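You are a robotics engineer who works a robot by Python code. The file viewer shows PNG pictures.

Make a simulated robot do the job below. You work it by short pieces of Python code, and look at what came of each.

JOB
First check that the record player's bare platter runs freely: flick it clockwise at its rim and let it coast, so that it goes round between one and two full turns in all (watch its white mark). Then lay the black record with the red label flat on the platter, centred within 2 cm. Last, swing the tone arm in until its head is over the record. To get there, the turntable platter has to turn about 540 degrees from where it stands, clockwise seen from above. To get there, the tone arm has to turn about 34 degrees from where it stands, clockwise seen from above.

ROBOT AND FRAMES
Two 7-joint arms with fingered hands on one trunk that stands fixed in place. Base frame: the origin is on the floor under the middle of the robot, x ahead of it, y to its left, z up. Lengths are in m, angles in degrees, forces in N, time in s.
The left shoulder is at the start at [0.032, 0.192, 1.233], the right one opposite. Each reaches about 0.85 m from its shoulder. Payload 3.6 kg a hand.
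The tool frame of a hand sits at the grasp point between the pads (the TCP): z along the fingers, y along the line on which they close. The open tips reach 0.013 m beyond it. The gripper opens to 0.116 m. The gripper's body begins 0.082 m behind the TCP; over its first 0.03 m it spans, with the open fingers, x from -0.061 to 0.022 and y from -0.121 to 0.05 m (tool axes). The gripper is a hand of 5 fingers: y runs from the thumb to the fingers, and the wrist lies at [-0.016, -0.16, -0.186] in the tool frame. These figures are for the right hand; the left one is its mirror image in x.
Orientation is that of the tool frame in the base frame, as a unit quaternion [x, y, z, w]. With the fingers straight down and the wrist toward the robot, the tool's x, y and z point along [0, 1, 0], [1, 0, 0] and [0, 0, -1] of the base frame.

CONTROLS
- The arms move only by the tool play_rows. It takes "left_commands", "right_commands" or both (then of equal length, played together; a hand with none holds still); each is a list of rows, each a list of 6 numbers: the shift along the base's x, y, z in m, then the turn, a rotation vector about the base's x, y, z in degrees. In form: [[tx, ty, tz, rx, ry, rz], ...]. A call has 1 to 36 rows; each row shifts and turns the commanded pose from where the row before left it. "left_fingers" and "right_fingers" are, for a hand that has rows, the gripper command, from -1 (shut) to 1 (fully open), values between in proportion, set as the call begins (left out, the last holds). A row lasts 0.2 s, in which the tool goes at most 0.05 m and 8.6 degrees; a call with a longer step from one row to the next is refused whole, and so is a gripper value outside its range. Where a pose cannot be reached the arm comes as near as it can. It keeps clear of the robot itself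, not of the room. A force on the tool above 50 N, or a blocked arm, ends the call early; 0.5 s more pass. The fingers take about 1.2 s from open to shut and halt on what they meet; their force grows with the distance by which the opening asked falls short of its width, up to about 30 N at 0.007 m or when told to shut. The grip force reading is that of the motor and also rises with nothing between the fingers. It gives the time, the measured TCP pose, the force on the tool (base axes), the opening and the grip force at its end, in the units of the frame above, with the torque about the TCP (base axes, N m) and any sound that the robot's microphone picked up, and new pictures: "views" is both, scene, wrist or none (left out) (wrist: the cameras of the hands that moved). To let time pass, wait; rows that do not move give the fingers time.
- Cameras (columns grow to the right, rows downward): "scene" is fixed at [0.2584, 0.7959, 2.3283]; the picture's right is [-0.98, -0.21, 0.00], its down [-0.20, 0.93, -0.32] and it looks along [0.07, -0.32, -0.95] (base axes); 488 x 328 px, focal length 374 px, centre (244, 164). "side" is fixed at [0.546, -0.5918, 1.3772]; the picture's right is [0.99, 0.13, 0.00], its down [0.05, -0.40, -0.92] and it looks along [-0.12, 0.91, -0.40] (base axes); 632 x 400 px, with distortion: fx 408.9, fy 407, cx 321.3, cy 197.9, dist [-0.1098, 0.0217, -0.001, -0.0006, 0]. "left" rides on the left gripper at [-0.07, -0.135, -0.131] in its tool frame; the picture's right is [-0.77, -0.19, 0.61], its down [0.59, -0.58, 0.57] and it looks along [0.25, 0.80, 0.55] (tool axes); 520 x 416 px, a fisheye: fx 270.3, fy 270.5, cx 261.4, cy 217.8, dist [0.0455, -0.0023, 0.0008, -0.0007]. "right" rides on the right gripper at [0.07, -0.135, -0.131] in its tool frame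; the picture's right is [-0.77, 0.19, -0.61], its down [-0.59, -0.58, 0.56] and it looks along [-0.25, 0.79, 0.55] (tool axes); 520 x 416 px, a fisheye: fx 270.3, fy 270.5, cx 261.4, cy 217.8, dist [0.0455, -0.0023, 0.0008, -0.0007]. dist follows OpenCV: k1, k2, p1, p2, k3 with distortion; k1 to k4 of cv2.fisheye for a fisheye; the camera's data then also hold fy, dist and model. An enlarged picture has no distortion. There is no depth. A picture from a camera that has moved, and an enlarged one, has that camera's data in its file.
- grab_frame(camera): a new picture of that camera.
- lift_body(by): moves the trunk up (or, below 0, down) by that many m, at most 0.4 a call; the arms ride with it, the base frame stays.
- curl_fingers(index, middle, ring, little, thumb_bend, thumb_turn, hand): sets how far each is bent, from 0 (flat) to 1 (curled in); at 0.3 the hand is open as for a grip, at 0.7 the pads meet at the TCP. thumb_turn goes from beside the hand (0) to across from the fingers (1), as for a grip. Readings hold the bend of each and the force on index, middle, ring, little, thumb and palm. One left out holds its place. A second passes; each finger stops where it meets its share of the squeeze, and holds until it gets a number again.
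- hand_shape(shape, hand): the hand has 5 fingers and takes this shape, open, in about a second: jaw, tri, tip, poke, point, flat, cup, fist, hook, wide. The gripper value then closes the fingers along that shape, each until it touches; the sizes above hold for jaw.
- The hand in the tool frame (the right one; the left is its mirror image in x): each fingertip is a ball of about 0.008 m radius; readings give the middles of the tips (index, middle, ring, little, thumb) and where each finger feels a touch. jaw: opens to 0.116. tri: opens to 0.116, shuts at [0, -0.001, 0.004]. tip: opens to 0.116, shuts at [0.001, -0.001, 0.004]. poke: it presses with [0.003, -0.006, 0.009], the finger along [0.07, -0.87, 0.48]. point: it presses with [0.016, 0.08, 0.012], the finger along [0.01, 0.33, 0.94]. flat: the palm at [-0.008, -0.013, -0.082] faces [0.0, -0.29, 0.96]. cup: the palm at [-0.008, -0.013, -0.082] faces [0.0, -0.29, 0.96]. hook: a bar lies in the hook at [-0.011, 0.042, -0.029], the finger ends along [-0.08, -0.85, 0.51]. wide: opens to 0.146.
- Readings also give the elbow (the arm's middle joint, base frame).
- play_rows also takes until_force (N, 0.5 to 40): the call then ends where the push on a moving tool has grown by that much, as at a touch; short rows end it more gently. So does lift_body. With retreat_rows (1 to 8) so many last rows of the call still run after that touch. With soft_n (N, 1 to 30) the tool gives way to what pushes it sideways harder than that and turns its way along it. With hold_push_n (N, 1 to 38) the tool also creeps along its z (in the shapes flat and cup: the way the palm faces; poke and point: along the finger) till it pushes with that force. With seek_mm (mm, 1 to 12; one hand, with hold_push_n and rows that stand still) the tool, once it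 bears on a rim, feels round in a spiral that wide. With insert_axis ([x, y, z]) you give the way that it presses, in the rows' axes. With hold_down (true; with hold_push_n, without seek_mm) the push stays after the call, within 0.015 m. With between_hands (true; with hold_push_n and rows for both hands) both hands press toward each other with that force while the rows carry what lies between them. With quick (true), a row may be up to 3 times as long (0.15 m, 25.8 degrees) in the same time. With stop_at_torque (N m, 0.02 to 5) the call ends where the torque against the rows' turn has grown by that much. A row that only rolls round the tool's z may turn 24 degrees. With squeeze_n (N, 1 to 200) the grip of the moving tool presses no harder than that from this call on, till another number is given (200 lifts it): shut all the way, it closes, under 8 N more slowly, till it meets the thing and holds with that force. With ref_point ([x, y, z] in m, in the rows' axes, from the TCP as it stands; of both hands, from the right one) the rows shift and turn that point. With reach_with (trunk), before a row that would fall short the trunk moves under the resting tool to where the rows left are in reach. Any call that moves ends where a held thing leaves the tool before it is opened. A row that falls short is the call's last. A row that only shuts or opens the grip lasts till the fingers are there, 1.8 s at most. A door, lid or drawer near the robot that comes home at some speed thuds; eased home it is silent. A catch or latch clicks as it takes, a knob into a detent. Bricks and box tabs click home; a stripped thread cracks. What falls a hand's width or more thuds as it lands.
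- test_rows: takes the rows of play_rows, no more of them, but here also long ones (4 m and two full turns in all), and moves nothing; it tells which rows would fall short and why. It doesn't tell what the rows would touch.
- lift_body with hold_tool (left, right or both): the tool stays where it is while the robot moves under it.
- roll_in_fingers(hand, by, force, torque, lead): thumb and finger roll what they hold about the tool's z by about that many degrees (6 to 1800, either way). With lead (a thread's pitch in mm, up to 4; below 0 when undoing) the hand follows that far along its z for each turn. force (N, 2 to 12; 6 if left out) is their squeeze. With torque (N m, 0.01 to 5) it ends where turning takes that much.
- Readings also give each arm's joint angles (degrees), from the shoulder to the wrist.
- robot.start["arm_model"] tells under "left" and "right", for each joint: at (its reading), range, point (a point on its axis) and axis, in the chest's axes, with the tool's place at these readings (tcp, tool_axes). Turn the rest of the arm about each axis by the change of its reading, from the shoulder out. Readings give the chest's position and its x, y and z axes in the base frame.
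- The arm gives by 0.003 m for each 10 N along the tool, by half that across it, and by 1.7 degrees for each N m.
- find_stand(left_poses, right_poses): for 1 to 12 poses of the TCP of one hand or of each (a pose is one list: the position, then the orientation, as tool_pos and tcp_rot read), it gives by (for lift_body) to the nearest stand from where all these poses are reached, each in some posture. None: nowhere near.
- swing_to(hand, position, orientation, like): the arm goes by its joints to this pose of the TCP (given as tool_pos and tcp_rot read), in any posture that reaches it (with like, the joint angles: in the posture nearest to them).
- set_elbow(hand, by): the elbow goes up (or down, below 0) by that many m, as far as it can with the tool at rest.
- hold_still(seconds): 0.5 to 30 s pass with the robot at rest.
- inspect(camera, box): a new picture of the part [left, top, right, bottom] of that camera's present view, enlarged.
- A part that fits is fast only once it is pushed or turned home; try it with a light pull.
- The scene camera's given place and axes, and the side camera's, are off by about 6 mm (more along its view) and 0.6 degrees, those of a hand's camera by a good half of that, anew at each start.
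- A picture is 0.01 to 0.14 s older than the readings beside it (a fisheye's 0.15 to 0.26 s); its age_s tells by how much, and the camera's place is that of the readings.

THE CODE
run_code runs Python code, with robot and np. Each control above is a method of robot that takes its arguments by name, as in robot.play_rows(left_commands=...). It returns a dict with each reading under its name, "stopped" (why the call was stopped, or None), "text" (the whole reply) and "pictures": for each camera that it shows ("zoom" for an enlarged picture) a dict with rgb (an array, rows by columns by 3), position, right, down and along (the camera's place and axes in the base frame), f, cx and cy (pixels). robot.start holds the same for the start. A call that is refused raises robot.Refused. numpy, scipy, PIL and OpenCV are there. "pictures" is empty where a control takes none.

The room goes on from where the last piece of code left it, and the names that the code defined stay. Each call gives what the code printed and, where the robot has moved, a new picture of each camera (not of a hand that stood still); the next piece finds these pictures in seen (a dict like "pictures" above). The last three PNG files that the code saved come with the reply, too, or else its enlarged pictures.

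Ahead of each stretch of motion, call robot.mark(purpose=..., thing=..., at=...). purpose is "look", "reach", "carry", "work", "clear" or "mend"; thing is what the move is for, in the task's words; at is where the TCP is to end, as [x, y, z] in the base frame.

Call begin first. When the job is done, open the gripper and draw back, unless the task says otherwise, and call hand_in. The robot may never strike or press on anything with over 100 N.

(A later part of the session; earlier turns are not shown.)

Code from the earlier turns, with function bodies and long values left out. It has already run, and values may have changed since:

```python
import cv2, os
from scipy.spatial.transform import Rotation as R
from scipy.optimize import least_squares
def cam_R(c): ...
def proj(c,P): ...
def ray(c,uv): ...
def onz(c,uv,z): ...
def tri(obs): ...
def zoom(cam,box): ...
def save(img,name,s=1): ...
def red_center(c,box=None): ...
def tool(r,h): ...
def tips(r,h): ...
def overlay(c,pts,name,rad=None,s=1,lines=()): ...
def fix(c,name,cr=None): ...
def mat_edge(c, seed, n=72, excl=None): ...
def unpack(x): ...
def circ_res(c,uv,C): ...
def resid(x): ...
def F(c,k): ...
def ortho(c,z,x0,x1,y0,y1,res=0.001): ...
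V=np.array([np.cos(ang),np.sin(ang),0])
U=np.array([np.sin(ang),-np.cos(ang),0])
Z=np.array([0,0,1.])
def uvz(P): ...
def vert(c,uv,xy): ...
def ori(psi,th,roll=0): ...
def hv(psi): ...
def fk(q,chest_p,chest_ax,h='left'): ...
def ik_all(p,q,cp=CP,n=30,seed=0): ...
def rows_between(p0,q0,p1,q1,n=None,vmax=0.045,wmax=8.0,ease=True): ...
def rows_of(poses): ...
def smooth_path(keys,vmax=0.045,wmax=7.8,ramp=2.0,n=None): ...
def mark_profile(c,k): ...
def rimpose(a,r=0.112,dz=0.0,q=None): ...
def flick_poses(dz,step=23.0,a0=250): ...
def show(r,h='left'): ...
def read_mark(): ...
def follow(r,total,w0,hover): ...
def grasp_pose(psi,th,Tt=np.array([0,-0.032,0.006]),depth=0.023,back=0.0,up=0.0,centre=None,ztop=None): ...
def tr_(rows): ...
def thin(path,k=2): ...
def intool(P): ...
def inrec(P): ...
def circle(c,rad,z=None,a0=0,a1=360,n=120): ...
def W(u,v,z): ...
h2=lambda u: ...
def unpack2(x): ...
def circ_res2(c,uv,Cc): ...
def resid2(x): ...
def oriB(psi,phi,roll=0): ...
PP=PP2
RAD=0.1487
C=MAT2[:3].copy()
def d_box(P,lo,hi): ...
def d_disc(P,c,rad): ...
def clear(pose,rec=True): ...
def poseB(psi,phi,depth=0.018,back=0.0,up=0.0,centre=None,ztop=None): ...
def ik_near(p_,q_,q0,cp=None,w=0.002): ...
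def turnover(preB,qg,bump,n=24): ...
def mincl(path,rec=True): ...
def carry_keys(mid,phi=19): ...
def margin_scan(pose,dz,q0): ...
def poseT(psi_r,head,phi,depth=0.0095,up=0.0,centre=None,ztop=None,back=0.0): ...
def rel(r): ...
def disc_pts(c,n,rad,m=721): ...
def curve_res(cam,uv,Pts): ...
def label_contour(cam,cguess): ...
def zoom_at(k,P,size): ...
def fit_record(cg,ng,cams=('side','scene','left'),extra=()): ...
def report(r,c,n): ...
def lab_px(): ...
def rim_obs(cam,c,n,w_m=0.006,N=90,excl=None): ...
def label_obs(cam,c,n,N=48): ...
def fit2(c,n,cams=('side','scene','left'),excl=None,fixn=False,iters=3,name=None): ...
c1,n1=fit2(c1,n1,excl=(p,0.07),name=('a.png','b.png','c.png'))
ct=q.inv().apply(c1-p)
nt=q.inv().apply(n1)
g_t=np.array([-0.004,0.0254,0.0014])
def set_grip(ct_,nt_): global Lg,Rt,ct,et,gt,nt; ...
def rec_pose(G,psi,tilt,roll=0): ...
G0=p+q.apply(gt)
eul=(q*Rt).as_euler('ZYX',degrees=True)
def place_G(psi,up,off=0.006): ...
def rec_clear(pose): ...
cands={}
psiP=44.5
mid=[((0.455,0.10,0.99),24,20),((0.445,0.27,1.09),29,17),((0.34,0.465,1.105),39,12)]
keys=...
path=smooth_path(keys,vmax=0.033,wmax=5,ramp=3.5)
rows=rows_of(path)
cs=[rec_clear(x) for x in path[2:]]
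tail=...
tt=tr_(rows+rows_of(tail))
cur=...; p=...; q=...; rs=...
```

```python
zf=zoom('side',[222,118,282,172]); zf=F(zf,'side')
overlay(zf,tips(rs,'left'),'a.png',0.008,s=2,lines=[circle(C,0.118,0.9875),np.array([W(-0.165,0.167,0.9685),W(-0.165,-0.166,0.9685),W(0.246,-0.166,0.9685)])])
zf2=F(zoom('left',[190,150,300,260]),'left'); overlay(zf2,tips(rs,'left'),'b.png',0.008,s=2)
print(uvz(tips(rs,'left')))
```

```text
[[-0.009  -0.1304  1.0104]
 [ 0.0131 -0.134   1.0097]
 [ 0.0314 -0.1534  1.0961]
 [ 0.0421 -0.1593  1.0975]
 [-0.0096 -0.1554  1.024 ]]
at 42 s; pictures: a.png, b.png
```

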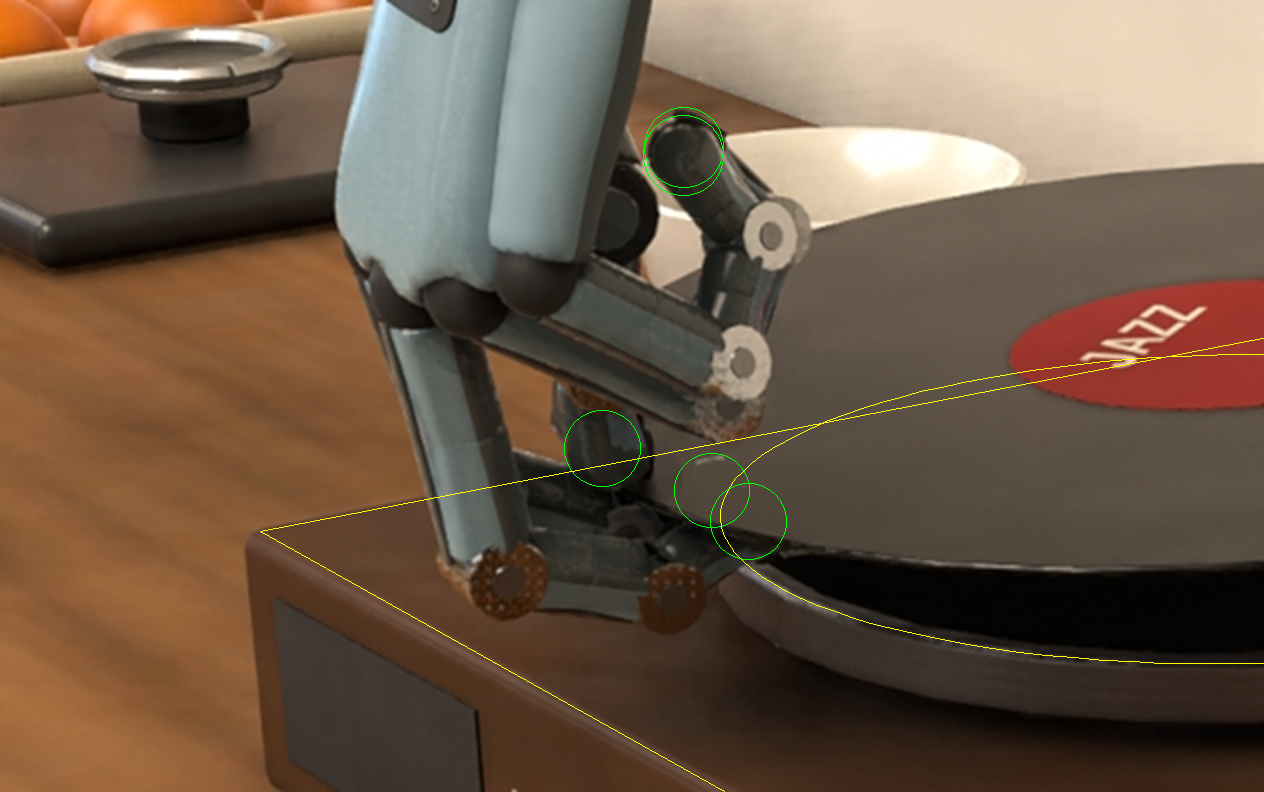

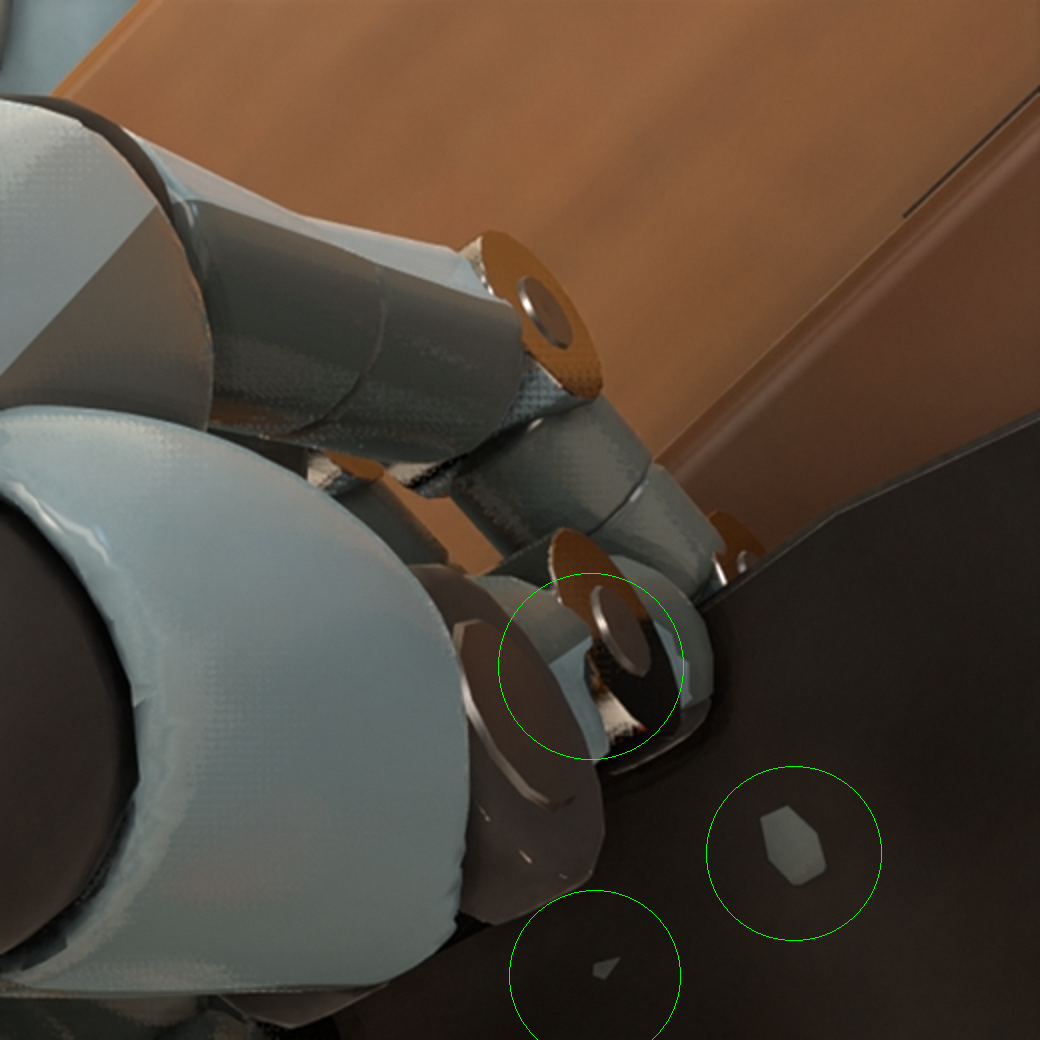

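```python
def on_u(cam,uv,u):
    d=ray(cam,uv)[0]; t=(u-(cam['position']-C)@U)/(d@U); return cam['position']+t*d
p,q=tool(rs,'left'); tipm=tips(rs,'left')[1]
for u_d,u_p in ((0.014,0.005),(0.017,0.010),(0.020,0.014)):
    D=on_u(zf,h2((672,598)),u_d); Pp=on_u(zf,h2((508,580)),u_p); D0=D-0.008*hv(44.5-90-18); P0=Pp-0.009*hv(44.5-90-18)
    print(uvz(D0),uvz(P0),'distal len',np.linalg.norm(D0-tipm),'middle len',np.linalg.norm(D0-P0),'tool',intool(D0),intool(P0))
# the same knuckles from the earlier, settled side view at the stand
print(zf['f']/np.linalg.norm(tipm-zf['position'])*2, 'px per m; DIP disc radius ~34 px, PIP ~40 px')
```

```text
[[ 0.0064 -0.151   0.9969]] [[-0.0036 -0.1835  1.0048]] distal len 0.02229347829333212 middle len 0.0349123717162243 tool [ 0.0065  0.0506 -0.0038] [-0.0012  0.063  -0.0356]
[[ 0.0094 -0.1525  0.998 ]] [[ 0.0014 -0.1859  1.0065]] distal len 0.02222766384311489 middle len 0.03537051600091776 tool [ 0.0095  0.0503 -0.0056] [ 0.0038  0.0624 -0.0384]
[[ 0.0124 -0.1541  0.9991]] [[ 0.0054 -0.1879  1.0079]] distal len 0.02272365073637163 middle len 0.035598346741161364 tool [ 0.0126  0.05   -0.0074] [ 0.0079  0.0619 -0.0407]
4661.070314414459 px per m; DIP disc radius ~34 px, PIP ~40 px
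at 42 s; pictures: none, as the robot has not moved
```

```python
Mt=np.array([0.0,0.0298,0.0042]); Dt=np.array([0.009,0.0503,-0.0056])
lv=rec_pose(place_G(psiP,0.0),psiP,0); M0=lv[0]+lv[1].apply(Mt); print(uvz(M0))
def tip_pose(tilt,z,back=0.0):
    q_=rec_pose(place_G(psiP,0),psiP,tilt)[1]; M=M0-V*(np.radians(abs(tilt))*0.0075+back); M[2]=z; return M-q_.apply(Mt),q_
seq=[cur,tip_pose(2,1.001),tip_pose(0.5,0.9935),tip_pose(-2.5,0.9895),tip_pose(-7,0.9865),tip_pose(-12,0.984),tip_pose(-17,0.982),tip_pose(-22,0.980),tip_pose(-25,0.979)]
for s_ in seq: print(uvz(s_[0]+s_[1].apply(np.array(rs['left_fingertips'])[[0,1,4]])).ravel(),'DIP bottom',round((s_[0]+s_[1].apply(Dt))[2]-0.0075,4))
rows=rows_of(seq); tt=tr_(rows+rows_of([seq[-1],tip_pose(-25,0.979,0.04)])); print(tt)
if tt.startswith('every row'):
    robot.mark(purpose='carry',thing='the black record with the red label: lay it flat on the platter',at=[float(x) for x in seq[-1][0]])
    r=robot.play_rows(left_commands=rows); cur=seq[-1]; show(r); rs=r; print(uvz(tips(r,'left')))
    p,q=tool(r,'left'); c2,n2=fit2(np.array([*(C-0.006*V)[:2],0.991]),Z.copy(),cams=('side','scene'),excl=(p,0.07),name=('a.png','b.png')); report(r,c2,n2); print(uvz(c2))
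    zf=F(zoom('side',[222,118,282,172]),'side'); overlay(zf,tips(rs,'left'),'c.png',0.008,s=2)
```

```text
[[ 0.0037 -0.1336  0.9829]]
[-0.0075 -0.1313  1.0112  0.0146 -0.1349  1.0106 -0.0083 -0.1563  1.0247] DIP bottom 0.9913
[-0.0075 -0.132   1.0013  0.0146 -0.1356  1.0007 -0.0083 -0.1567  1.0152] DIP bottom 0.9817
[-0.0075 -0.1318  0.9937  0.0146 -0.1354  0.9933 -0.0083 -0.1562  1.0083] DIP bottom 0.9748
[-0.0075 -0.132   0.9896  0.0146 -0.1357  0.9893 -0.0083 -0.1556  1.0055] DIP bottom 0.9719
[-0.0075 -0.1326  0.9865  0.0146 -0.1363  0.9865 -0.0083 -0.1549  1.0041] DIP bottom 0.9706
[-0.0075 -0.1333  0.9838  0.0146 -0.1369  0.9841 -0.0083 -0.1539  1.0033] DIP bottom 0.97
[-0.0075 -0.134   0.9816  0.0146 -0.1376  0.9823 -0.0083 -0.1528  1.0029] DIP bottom 0.97
[-0.0075 -0.1347  0.9795  0.0146 -0.1382  0.9804 -0.0083 -0.1516  1.0023] DIP bottom 0.97
[-0.0075 -0.1351  0.9784  0.0146 -0.1386  0.9795 -0.0083 -0.1508  1.002 ] DIP bottom 0.9703
every row is in reach
t 44.1 stopped None
  tool_pos [0.2161, 0.5858, 0.9975]
  tcp_rot [0.874, -0.42, 0.1, -0.222]
  force [0.8, -0.2, -1.1]
  ft_torque [-0.03, 0.0, -0.01]
  opening 0.0146
  bend [0.58, 0.58, 1.0, 1.0, 0.93, 1.0]
  finger forces [0.7, 0.0, 0.0, 0.1, 0.0, 0.0]
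  fingertips [[-0.0098, 0.0248, 0.005], [0.0106, 0.0272, 0.0027], [0.0252, -0.0327, -0.0603], [0.0363, -0.0316, -0.0656], [-0.0103, 0.0332, -0.0246]]
  joint angles [72.7, 119.5, -98.8, 90.4, 118.6, -84.9, -163.2]
  elbow [0.0234, 0.4824, 1.3463]
  left_touch [[-0.013, 0.0323, -0.0124], None, None, None, None]
[[-0.0062 -0.1305  0.9815]
 [ 0.0138 -0.1357  0.9822]
 [ 0.0316 -0.1143  1.0658]
 [ 0.0423 -0.1189  1.0698]
 [-0.0085 -0.1518  1.0036]]
median res mm 0.3435224454306406 [('side', 48), ('side', 74), ('scene', 48), ('scene', 35)]
centre [0.2956 0.6628 0.9919] normal [0.0097 0.0085 0.9999] tilt 0.7 in tool [-0.0101 -0.0944  0.0571] [-0.0122 -0.4836 -0.8752]
   index depth 0.0192 above top -0.0121
   middle depth 0.0144 above top -0.0115
   ring depth 0.0322 above top 0.0725
   little depth 0.025 above top 0.0764
   thumb depth -0.0025 above top 0.0098
   touch0 depth 0.0042 above top -0.0004
[[ 0.0065 -0.0015  0.9919]]
at 44 s; pictures: scene, left, side, a.png, b.png, c.png
```

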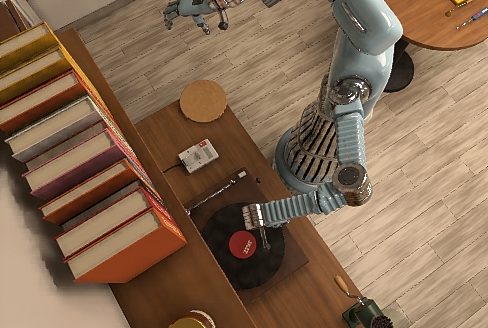

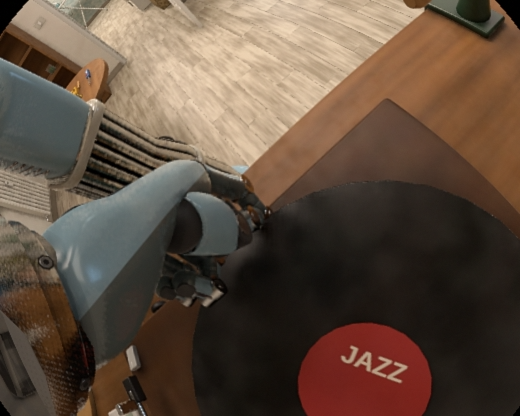

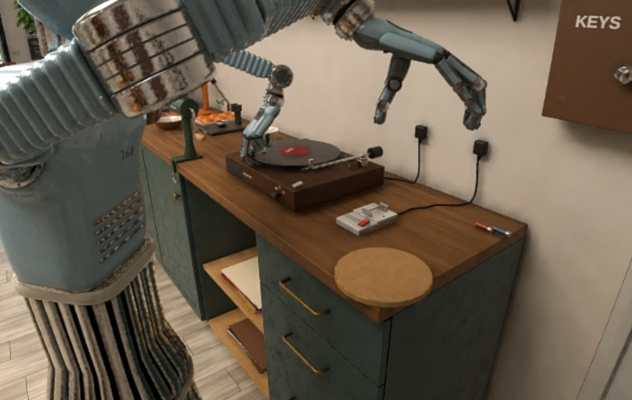

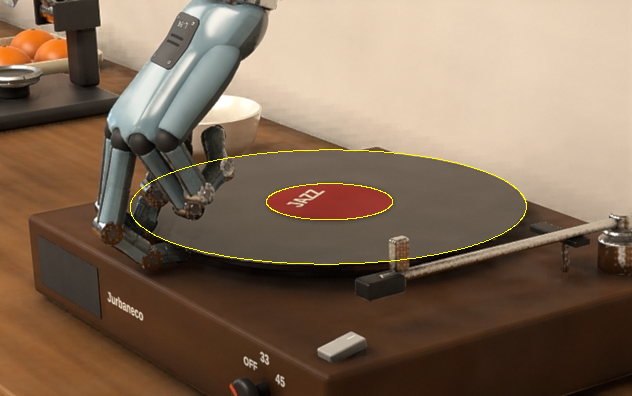

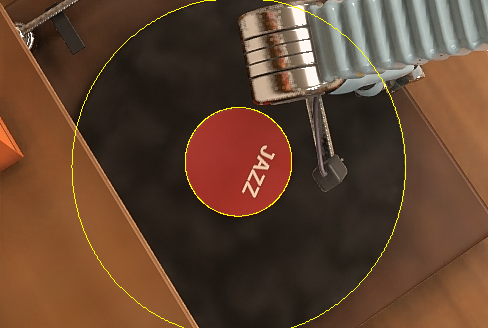

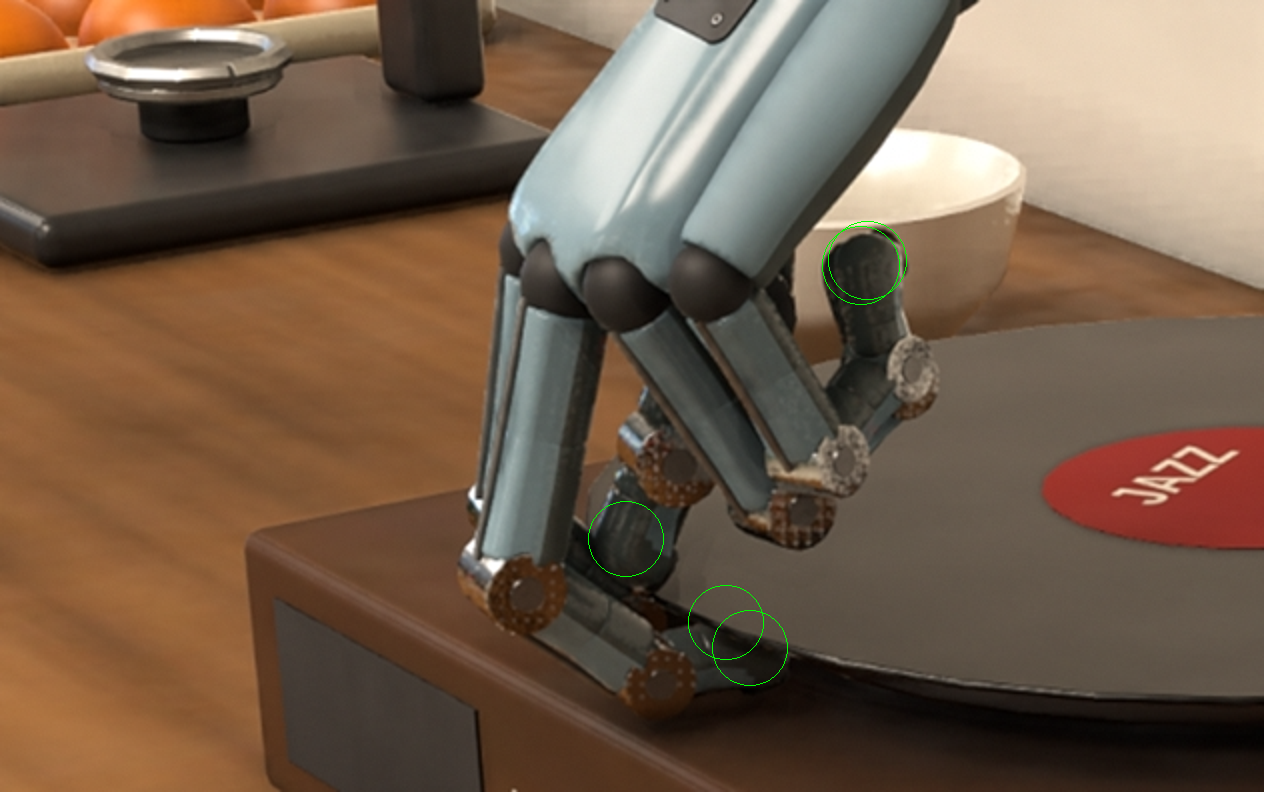

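```python
pq=cur
seq=[cur]+[(pq[0]-V*b+Z*dz,pq[1]) for b,dz in ((0.004,-0.0015),(0.013,-0.003),(0.027,-0.0035),(0.043,-0.002),(0.052,0.008),(0.055,0.02))]
rows=rows_of(seq); tt=tr_(rows); print(tt)
if tt.startswith('every row'):
    robot.mark(purpose='clear',thing='the black record with the red label, now on the platter',at=[float(x) for x in seq[-1][0]])
    r=robot.play_rows(left_commands=rows); cur=seq[-1]; show(r); rs=r; print(uvz(tips(r,'left')))
    p,q=tool(r,'left'); c2,n2=fit2(c2,Z.copy(),cams=('side','scene'),excl=(p,0.07),name=('a.png','b.png')); print(uvz(c2),n2,np.linalg.norm((c2-C)[:2]))
```

```text
every row is in reach
t 45.8 stopped None
  tool_pos [0.1753, 0.5466, 1.0178]
  tcp_rot [0.874, -0.419, 0.101, -0.225]
  force [0.2, -0.1, -0.4]
  ft_torque [-0.01, 0.03, -0.01]
  opening 0.0147
  bend [0.58, 0.58, 1.0, 1.0, 0.96, 1.0]
  finger forces [0.1, 0.1, 0.1, 0.0, 0.0, 0.1]
  fingertips [[-0.011, 0.0241, 0.0049], [0.01, 0.0256, 0.0021], [0.0252, -0.0327, -0.0603], [0.0363, -0.0316, -0.0656], [-0.0114, 0.032, -0.0238]]
  joint angles [72.0, 130.0, -95.6, 105.1, 117.3, -85.0, -158.1]
  elbow [-0.0214, 0.4657, 1.3632]
[[-0.0079 -0.1863  1.0021]
 [ 0.0127 -0.191   1.0036]
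 [ 0.0309 -0.1713  1.0861]
 [ 0.0417 -0.1759  1.0901]
 [-0.0101 -0.2069  1.0236]]
median res mm 0.3337239095497615 [('side', 48), ('side', 79), ('scene', 48), ('scene', 41)]
[[0.0071 0.0008 0.9905]] [0.0015 0.0002 1.    ] 0.007160647899251229
at 46 s; pictures: scene, left, side, a.png, b.png
```

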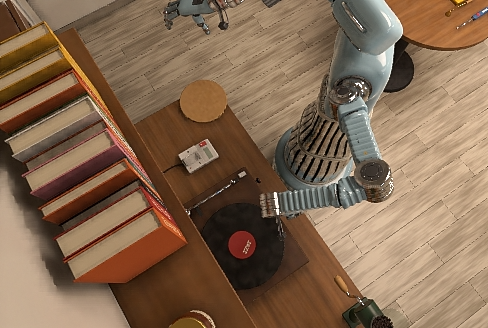

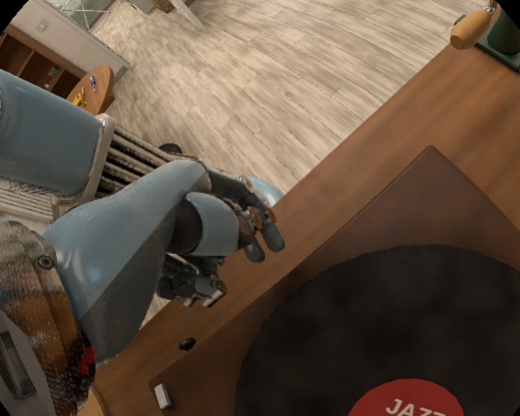

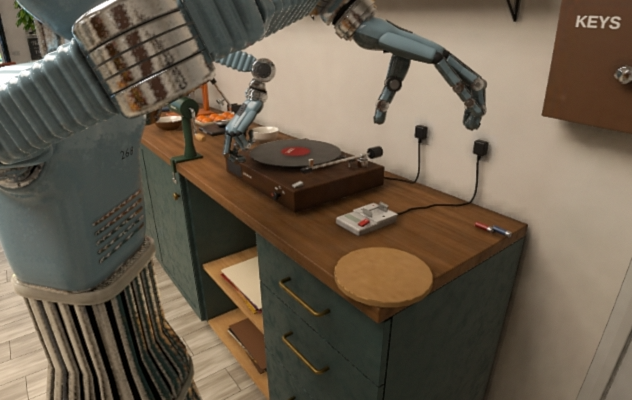

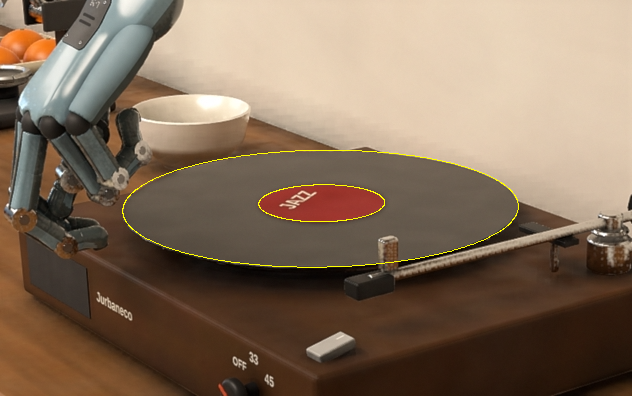

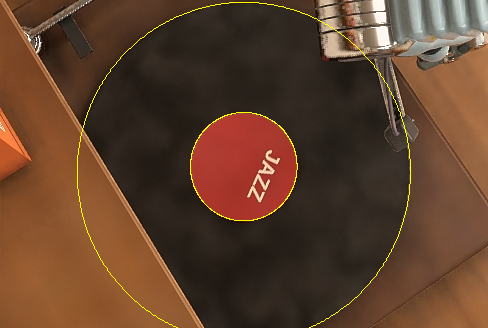

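```python
ta_sc=F(zoom('scene',[180,160,260,225]),'scene'); ta_sd=F(zoom('side',[290,135,395,205]),'side')
PV=PP['pivot'].copy(); PO=PP['post'].copy()
overlay(ta_sc,[PV,PO],'a.png',s=2); overlay(ta_sd,[PV,PO],'b.png',s=2)
a_arm=np.degrees(np.arctan2(*(PO-PV)[1::-1]))%360; L_arm=np.linalg.norm((PO-PV)[:2]); print(a_arm,L_arm)
It=np.array(rs['left_fingertips'][0]); q_now=cur[1]
def push_pose(a,head,gap=0.0,z=1.0245,dr=-0.002,dphi=0):
    d=hv(a_arm-a); side=hv(a_arm-a+90); P=PV+d*(L_arm+dr)+side*(0.0115+gap); P[2]=z
    q_=R.from_euler('z',head-44.5,degrees=True)*R.from_rotvec(U*np.radians(dphi))*q_now
    return P-q_.apply(It),q_
def tip_at(u,v,z,head,dphi=0):
    q_=R.from_euler('z',head-44.5,degrees=True)*R.from_rotvec(U*np.radians(dphi))*q_now; return W(u,v,z)-q_.apply(It),q_
print(uvz(push_pose(0,55)[0]+push_pose(0,55)[1].apply(It)))
for h0,h1,dphi in ((58,40,0),(50,30,0),(58,40,6),(50,30,6),(44,24,6)):
    keys=[cur,tip_at(0.10,-0.16,1.036,48,dphi*0.5),tip_at(0.205,-0.125,1.034,h0-2,dphi),tip_at(0.234,-0.105,1.028,h0,dphi),push_pose(0,h0,gap=0.010,dphi=dphi)]
    pathA=smooth_path(keys,vmax=0.04,ramp=2.0)
    arc=[pathA[-1]]+[push_pose(a,h0+(h1-h0)*a/34,dphi=dphi) for a in (0,8,17,26,34)]
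    print(h0,h1,dphi,len(pathA),tr_(rows_of(pathA)+rows_of(arc)))
```

```text
225.0792854048311 0.19372382349726514
[[ 0.2211 -0.081   1.0245]]
58 40 0 10 every row is in reach
50 30 0 10 every row is in reach
58 40 6 10 every row is in reach
50 30 6 10 every row is in reach
44 24 6 10 every row is in reach
at 46 s; pictures: scene, side, a.png, b.png
```

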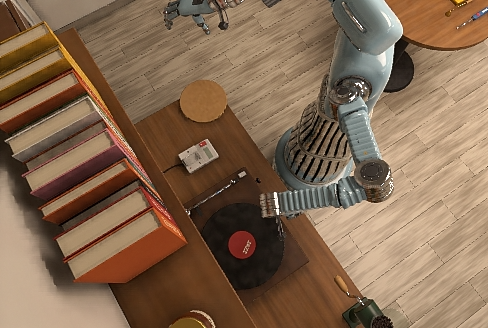

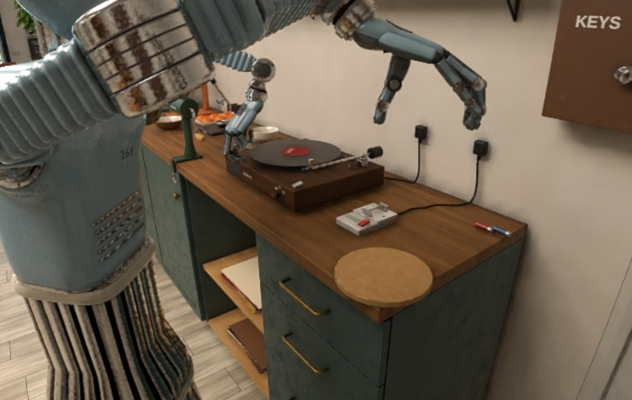

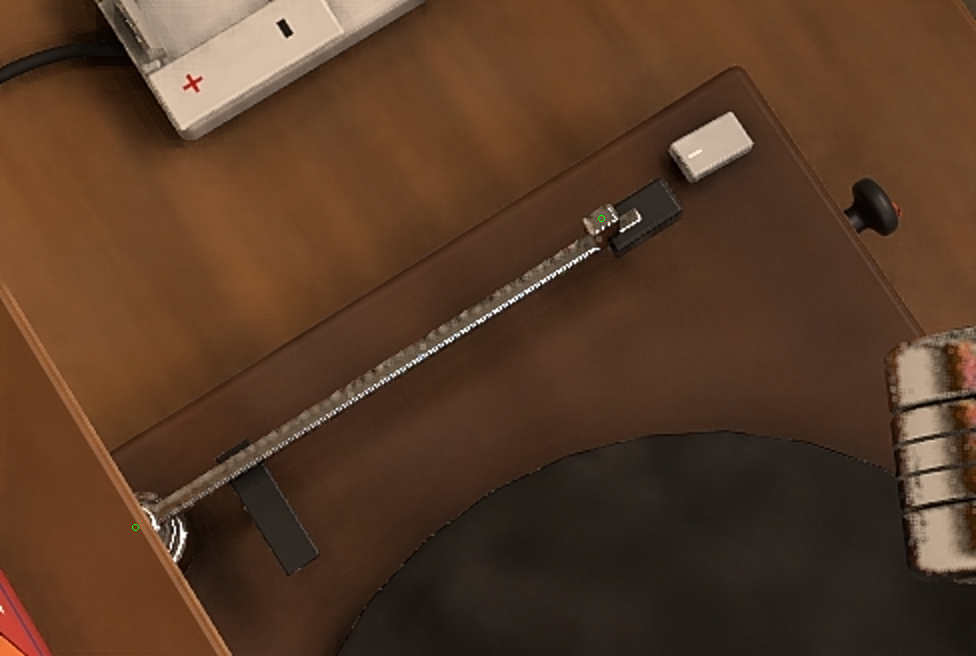

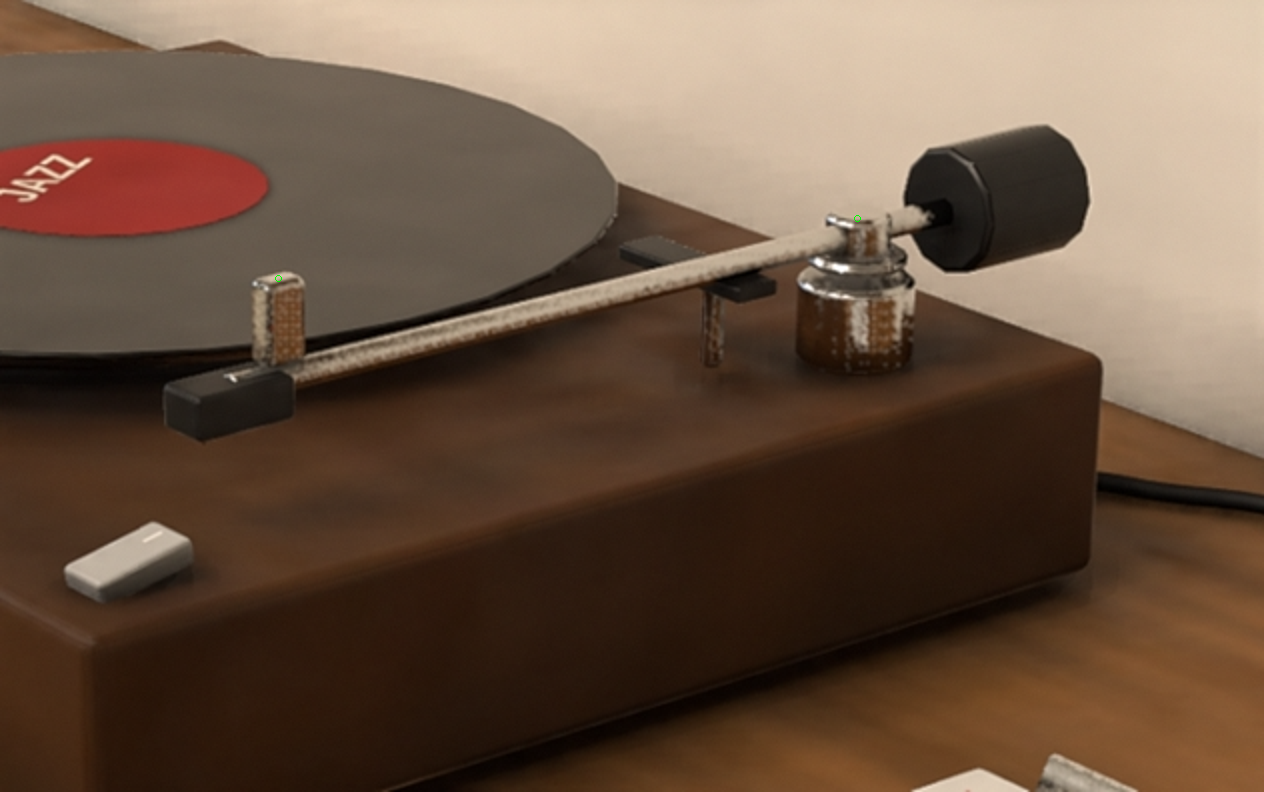

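```python
h0,h1,dphi=56,28,3
keys=[cur,tip_at(0.10,-0.16,1.036,48,dphi*0.5),tip_at(0.200,-0.128,1.035,h0-2,dphi),tip_at(0.230,-0.108,1.029,h0,dphi),push_pose(0,h0,gap=0.010,dphi=dphi,z=1.025)]
pathA=smooth_path(keys,vmax=0.04,ramp=3.0); rows=rows_of(pathA)
ft=np.array(rs['left_fingertips'])
for s_ in pathA: print(np.round(uvz(s_[0]+s_[1].apply(ft[[0,1,4]])).ravel(),3),round((s_[0]+s_[1].apply(Dt))[2]-0.0075,4))
tt=tr_(rows+rows_of([pathA[-1]]+[push_pose(a,h0+(h1-h0)*a/34,dphi=dphi) for a in (0,8,17,26,34)])); print(tt)
if tt.startswith('every row'):
    robot.mark(purpose='reach',thing="the tone arm's finger lift",at=[float(x) for x in pathA[-1][0]])
    r=robot.play_rows(left_commands=rows); cur=pathA[-1]; show(r); rs=r; print(uvz(tips(r,'left')))
    z1=F(zoom('side',[280,130,350,190]),'side'); overlay(z1,list(tips(r,'left')),'a.png',0.008,s=2)
    z2=F(zoom('left',[200,150,340,290]),'left'); overlay(z2,list(tips(r,'left')),'b.png',0.008,s=2)
```

```text
[-0.007 -0.185  1.001  0.014 -0.19   1.003 -0.009 -0.206  1.023] 0.9903
[ 0.003 -0.184  1.006  0.024 -0.188  1.008  0.001 -0.204  1.028] 0.9951
[ 0.022 -0.18   1.015  0.043 -0.184  1.017  0.021 -0.2    1.037] 1.0043
[ 0.052 -0.173  1.027  0.073 -0.177  1.029  0.051 -0.193  1.049] 1.0161
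[ 0.089 -0.163  1.036  0.11  -0.167  1.037  0.088 -0.184  1.057] 1.0238
[ 0.126 -0.153  1.036  0.147 -0.156  1.037  0.126 -0.175  1.057] 1.0239
[ 0.164 -0.143  1.036  0.185 -0.145  1.037  0.164 -0.165  1.056] 1.0233
[ 0.199 -0.128  1.035  0.221 -0.13   1.036  0.201 -0.15   1.055] 1.0225
[ 0.227 -0.111  1.03   0.248 -0.112  1.031  0.229 -0.132  1.05 ] 1.0173
[ 0.233 -0.092  1.026  0.254 -0.092  1.027  0.235 -0.113  1.047] 1.0138
[ 0.231 -0.081  1.025  0.252 -0.081  1.026  0.233 -0.102  1.045] 1.0125
every row is in reach
t 48.2 stopped None
  tool_pos [0.4154, 0.4554, 1.0419]
  tcp_rot [0.905, -0.329, 0.083, -0.256]
  force [-0.4, 0.6, -0.2]
  ft_torque [-0.05, 0.0, -0.03]
  opening 0.0147
  bend [0.58, 0.58, 1.0, 1.0, 0.96, 1.0]
  finger forces [0.1, 0.0, 0.0, 0.1, 0.0, 0.1]
  fingertips [[-0.011, 0.0241, 0.0049], [0.01, 0.0256, 0.0021], [0.0252, -0.0327, -0.0603], [0.0363, -0.0316, -0.0656], [-0.0114, 0.032, -0.0238]]
  joint angles [79.7, 92.9, -81.3, 82.7, 117.6, -93.1, -124.0]
  elbow [0.1686, 0.4721, 1.3127]
[[ 0.229  -0.0805  1.0254]
 [ 0.2502 -0.0811  1.0267]
 [ 0.265  -0.0619  1.1099]
 [ 0.2765 -0.0645  1.1137]
 [ 0.2311 -0.102   1.0459]]
at 48 s; pictures: scene, left, side, a.png, b.png
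```

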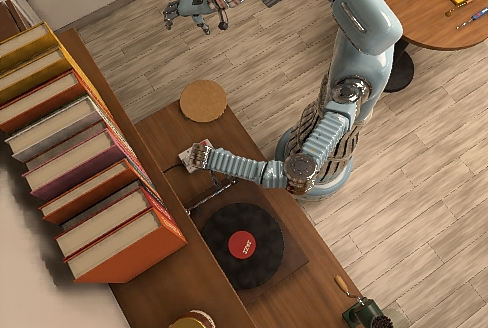

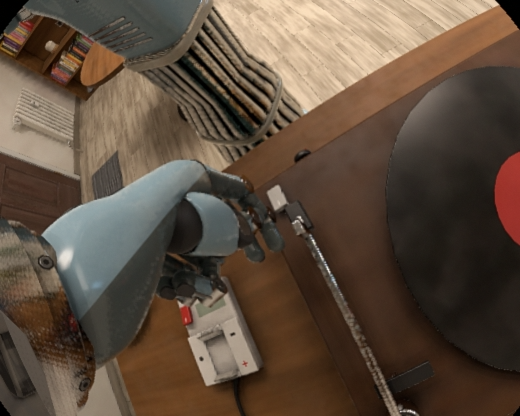

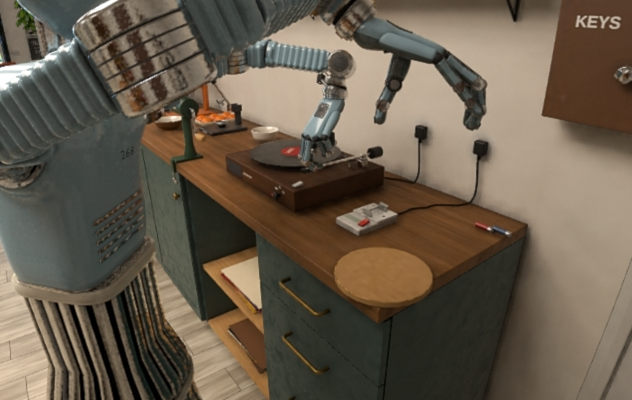

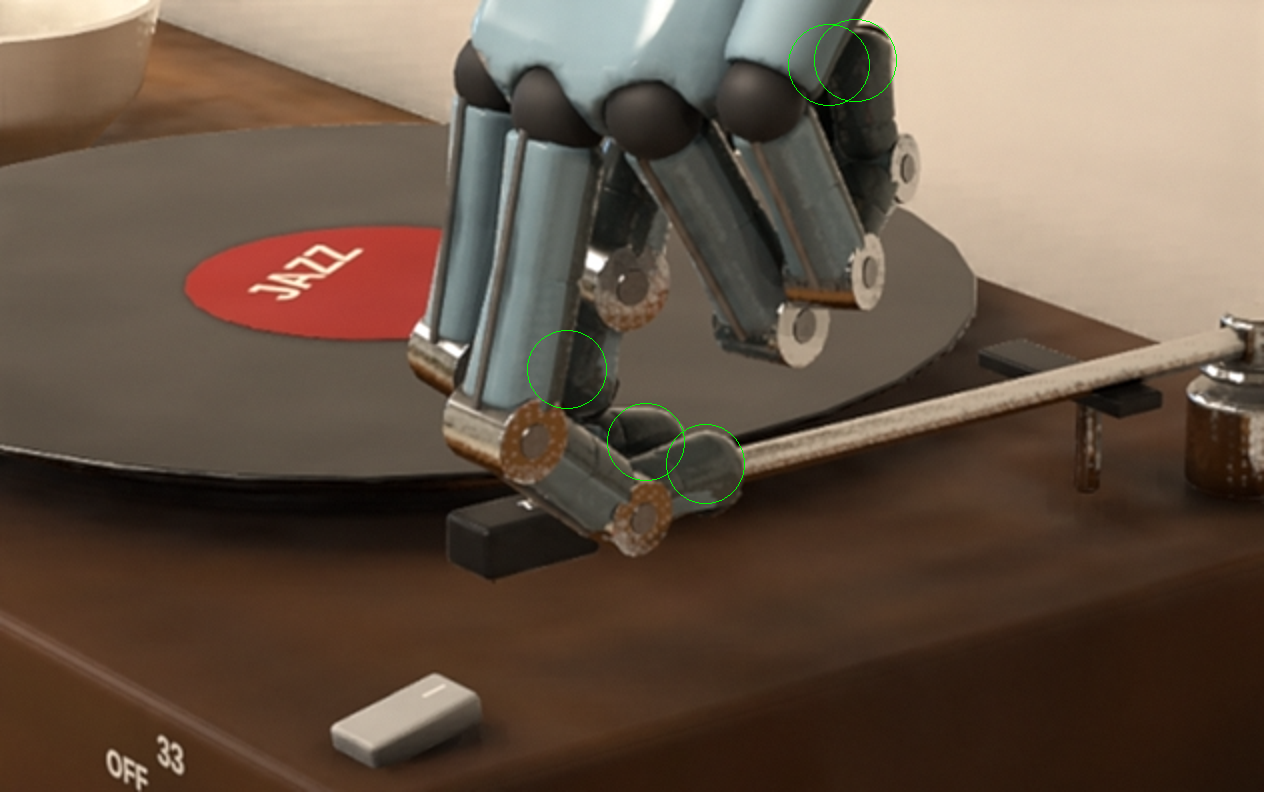

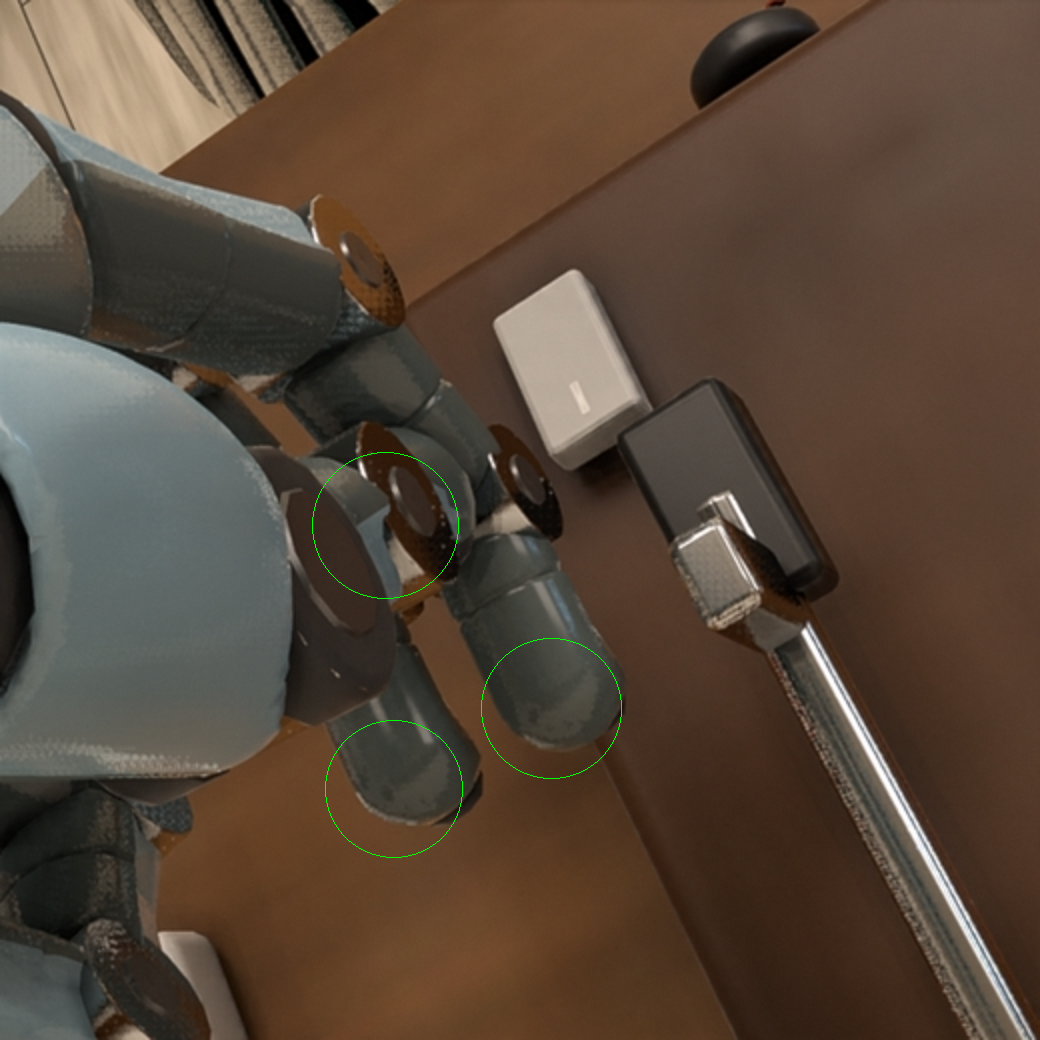

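```python
w=np.array([0.55,0.85,1,1,1,1,1,0.9,0.7,0.45,0.22]); A=np.cumsum(w)/w.sum()*33.8
arc=[cur,push_pose(0,h0,gap=0.003,dphi=dphi,z=1.025,dr=-0.004)]+[push_pose(a,h0+(h1-h0)*a/34,dphi=dphi,z=1.025,dr=-0.005) for a in A]
rows=rows_of(arc); tt=tr_(rows); print(tt,np.round(np.linalg.norm(np.array(rows)[:,:3],axis=1),4))
if tt.startswith('every row'):
    robot.mark(purpose='work',thing='the tone arm: swing it in over the record',at=[float(x) for x in arc[-1][0]])
    r=robot.play_rows(left_commands=rows); cur=arc[-1]; show(r); rs=r; print(uvz(tips(r,'left')))
    def arm_pts(a): 
        d=hv(a_arm-a); return [PV+d*L_arm+Z*(PO[2]-PV[2])], np.array([PV-Z*0.004+d*s for s in (0,0.222)])
    pp,ll=arm_pts(34)
    z1=F(zoom('side',[265,125,395,185]),'side'); overlay(z1,pp,'a.png',s=2,lines=[ll])
    z2=F(zoom('scene',[180,170,280,260]),'scene'); overlay(z2,pp,'b.png',s=2,lines=[ll])
    z3=F(zoom('left',[220,170,420,400]),'left'); overlay(z3,pp,'c.png',s=2,lines=[ll])
```

```text
every row is in reach [0.0073 0.0095 0.0101 0.0118 0.0118 0.0118 0.0118 0.0118 0.0106 0.0083 0.0053 0.0026]
t 50.8 stopped None
  tool_pos [0.3534, 0.5475, 1.0409]
  tcp_rot [0.8, -0.536, 0.143, -0.228]
  force [-0.8, -0.3, -0.8]
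  ft_torque [0.01, 0.02, -0.02]
  opening 0.0147
  bend [0.58, 0.58, 1.0, 1.0, 0.96, 1.0]
  finger forces [0.0, 0.0, 0.1, 0.0, 0.0, 0.1]
  fingertips [[-0.011, 0.0241, 0.0049], [0.01, 0.0256, 0.0021], [0.0252, -0.0327, -0.0603], [0.0363, -0.0316, -0.0656], [-0.0114, 0.032, -0.0238]]
  joint angles [73.7, 102.7, -80.8, 81.7, 111.4, -97.0, -163.2]
  elbow [0.1159, 0.4826, 1.323]
[[ 0.112  -0.0536  1.0244]
 [ 0.1305 -0.064   1.0257]
 [ 0.1524 -0.0539  1.109 ]
 [ 0.1614 -0.0615  1.1128]
 [ 0.1039 -0.0736  1.0448]]
at 51 s; pictures: scene, left, side, a.png, b.png, c.png
```

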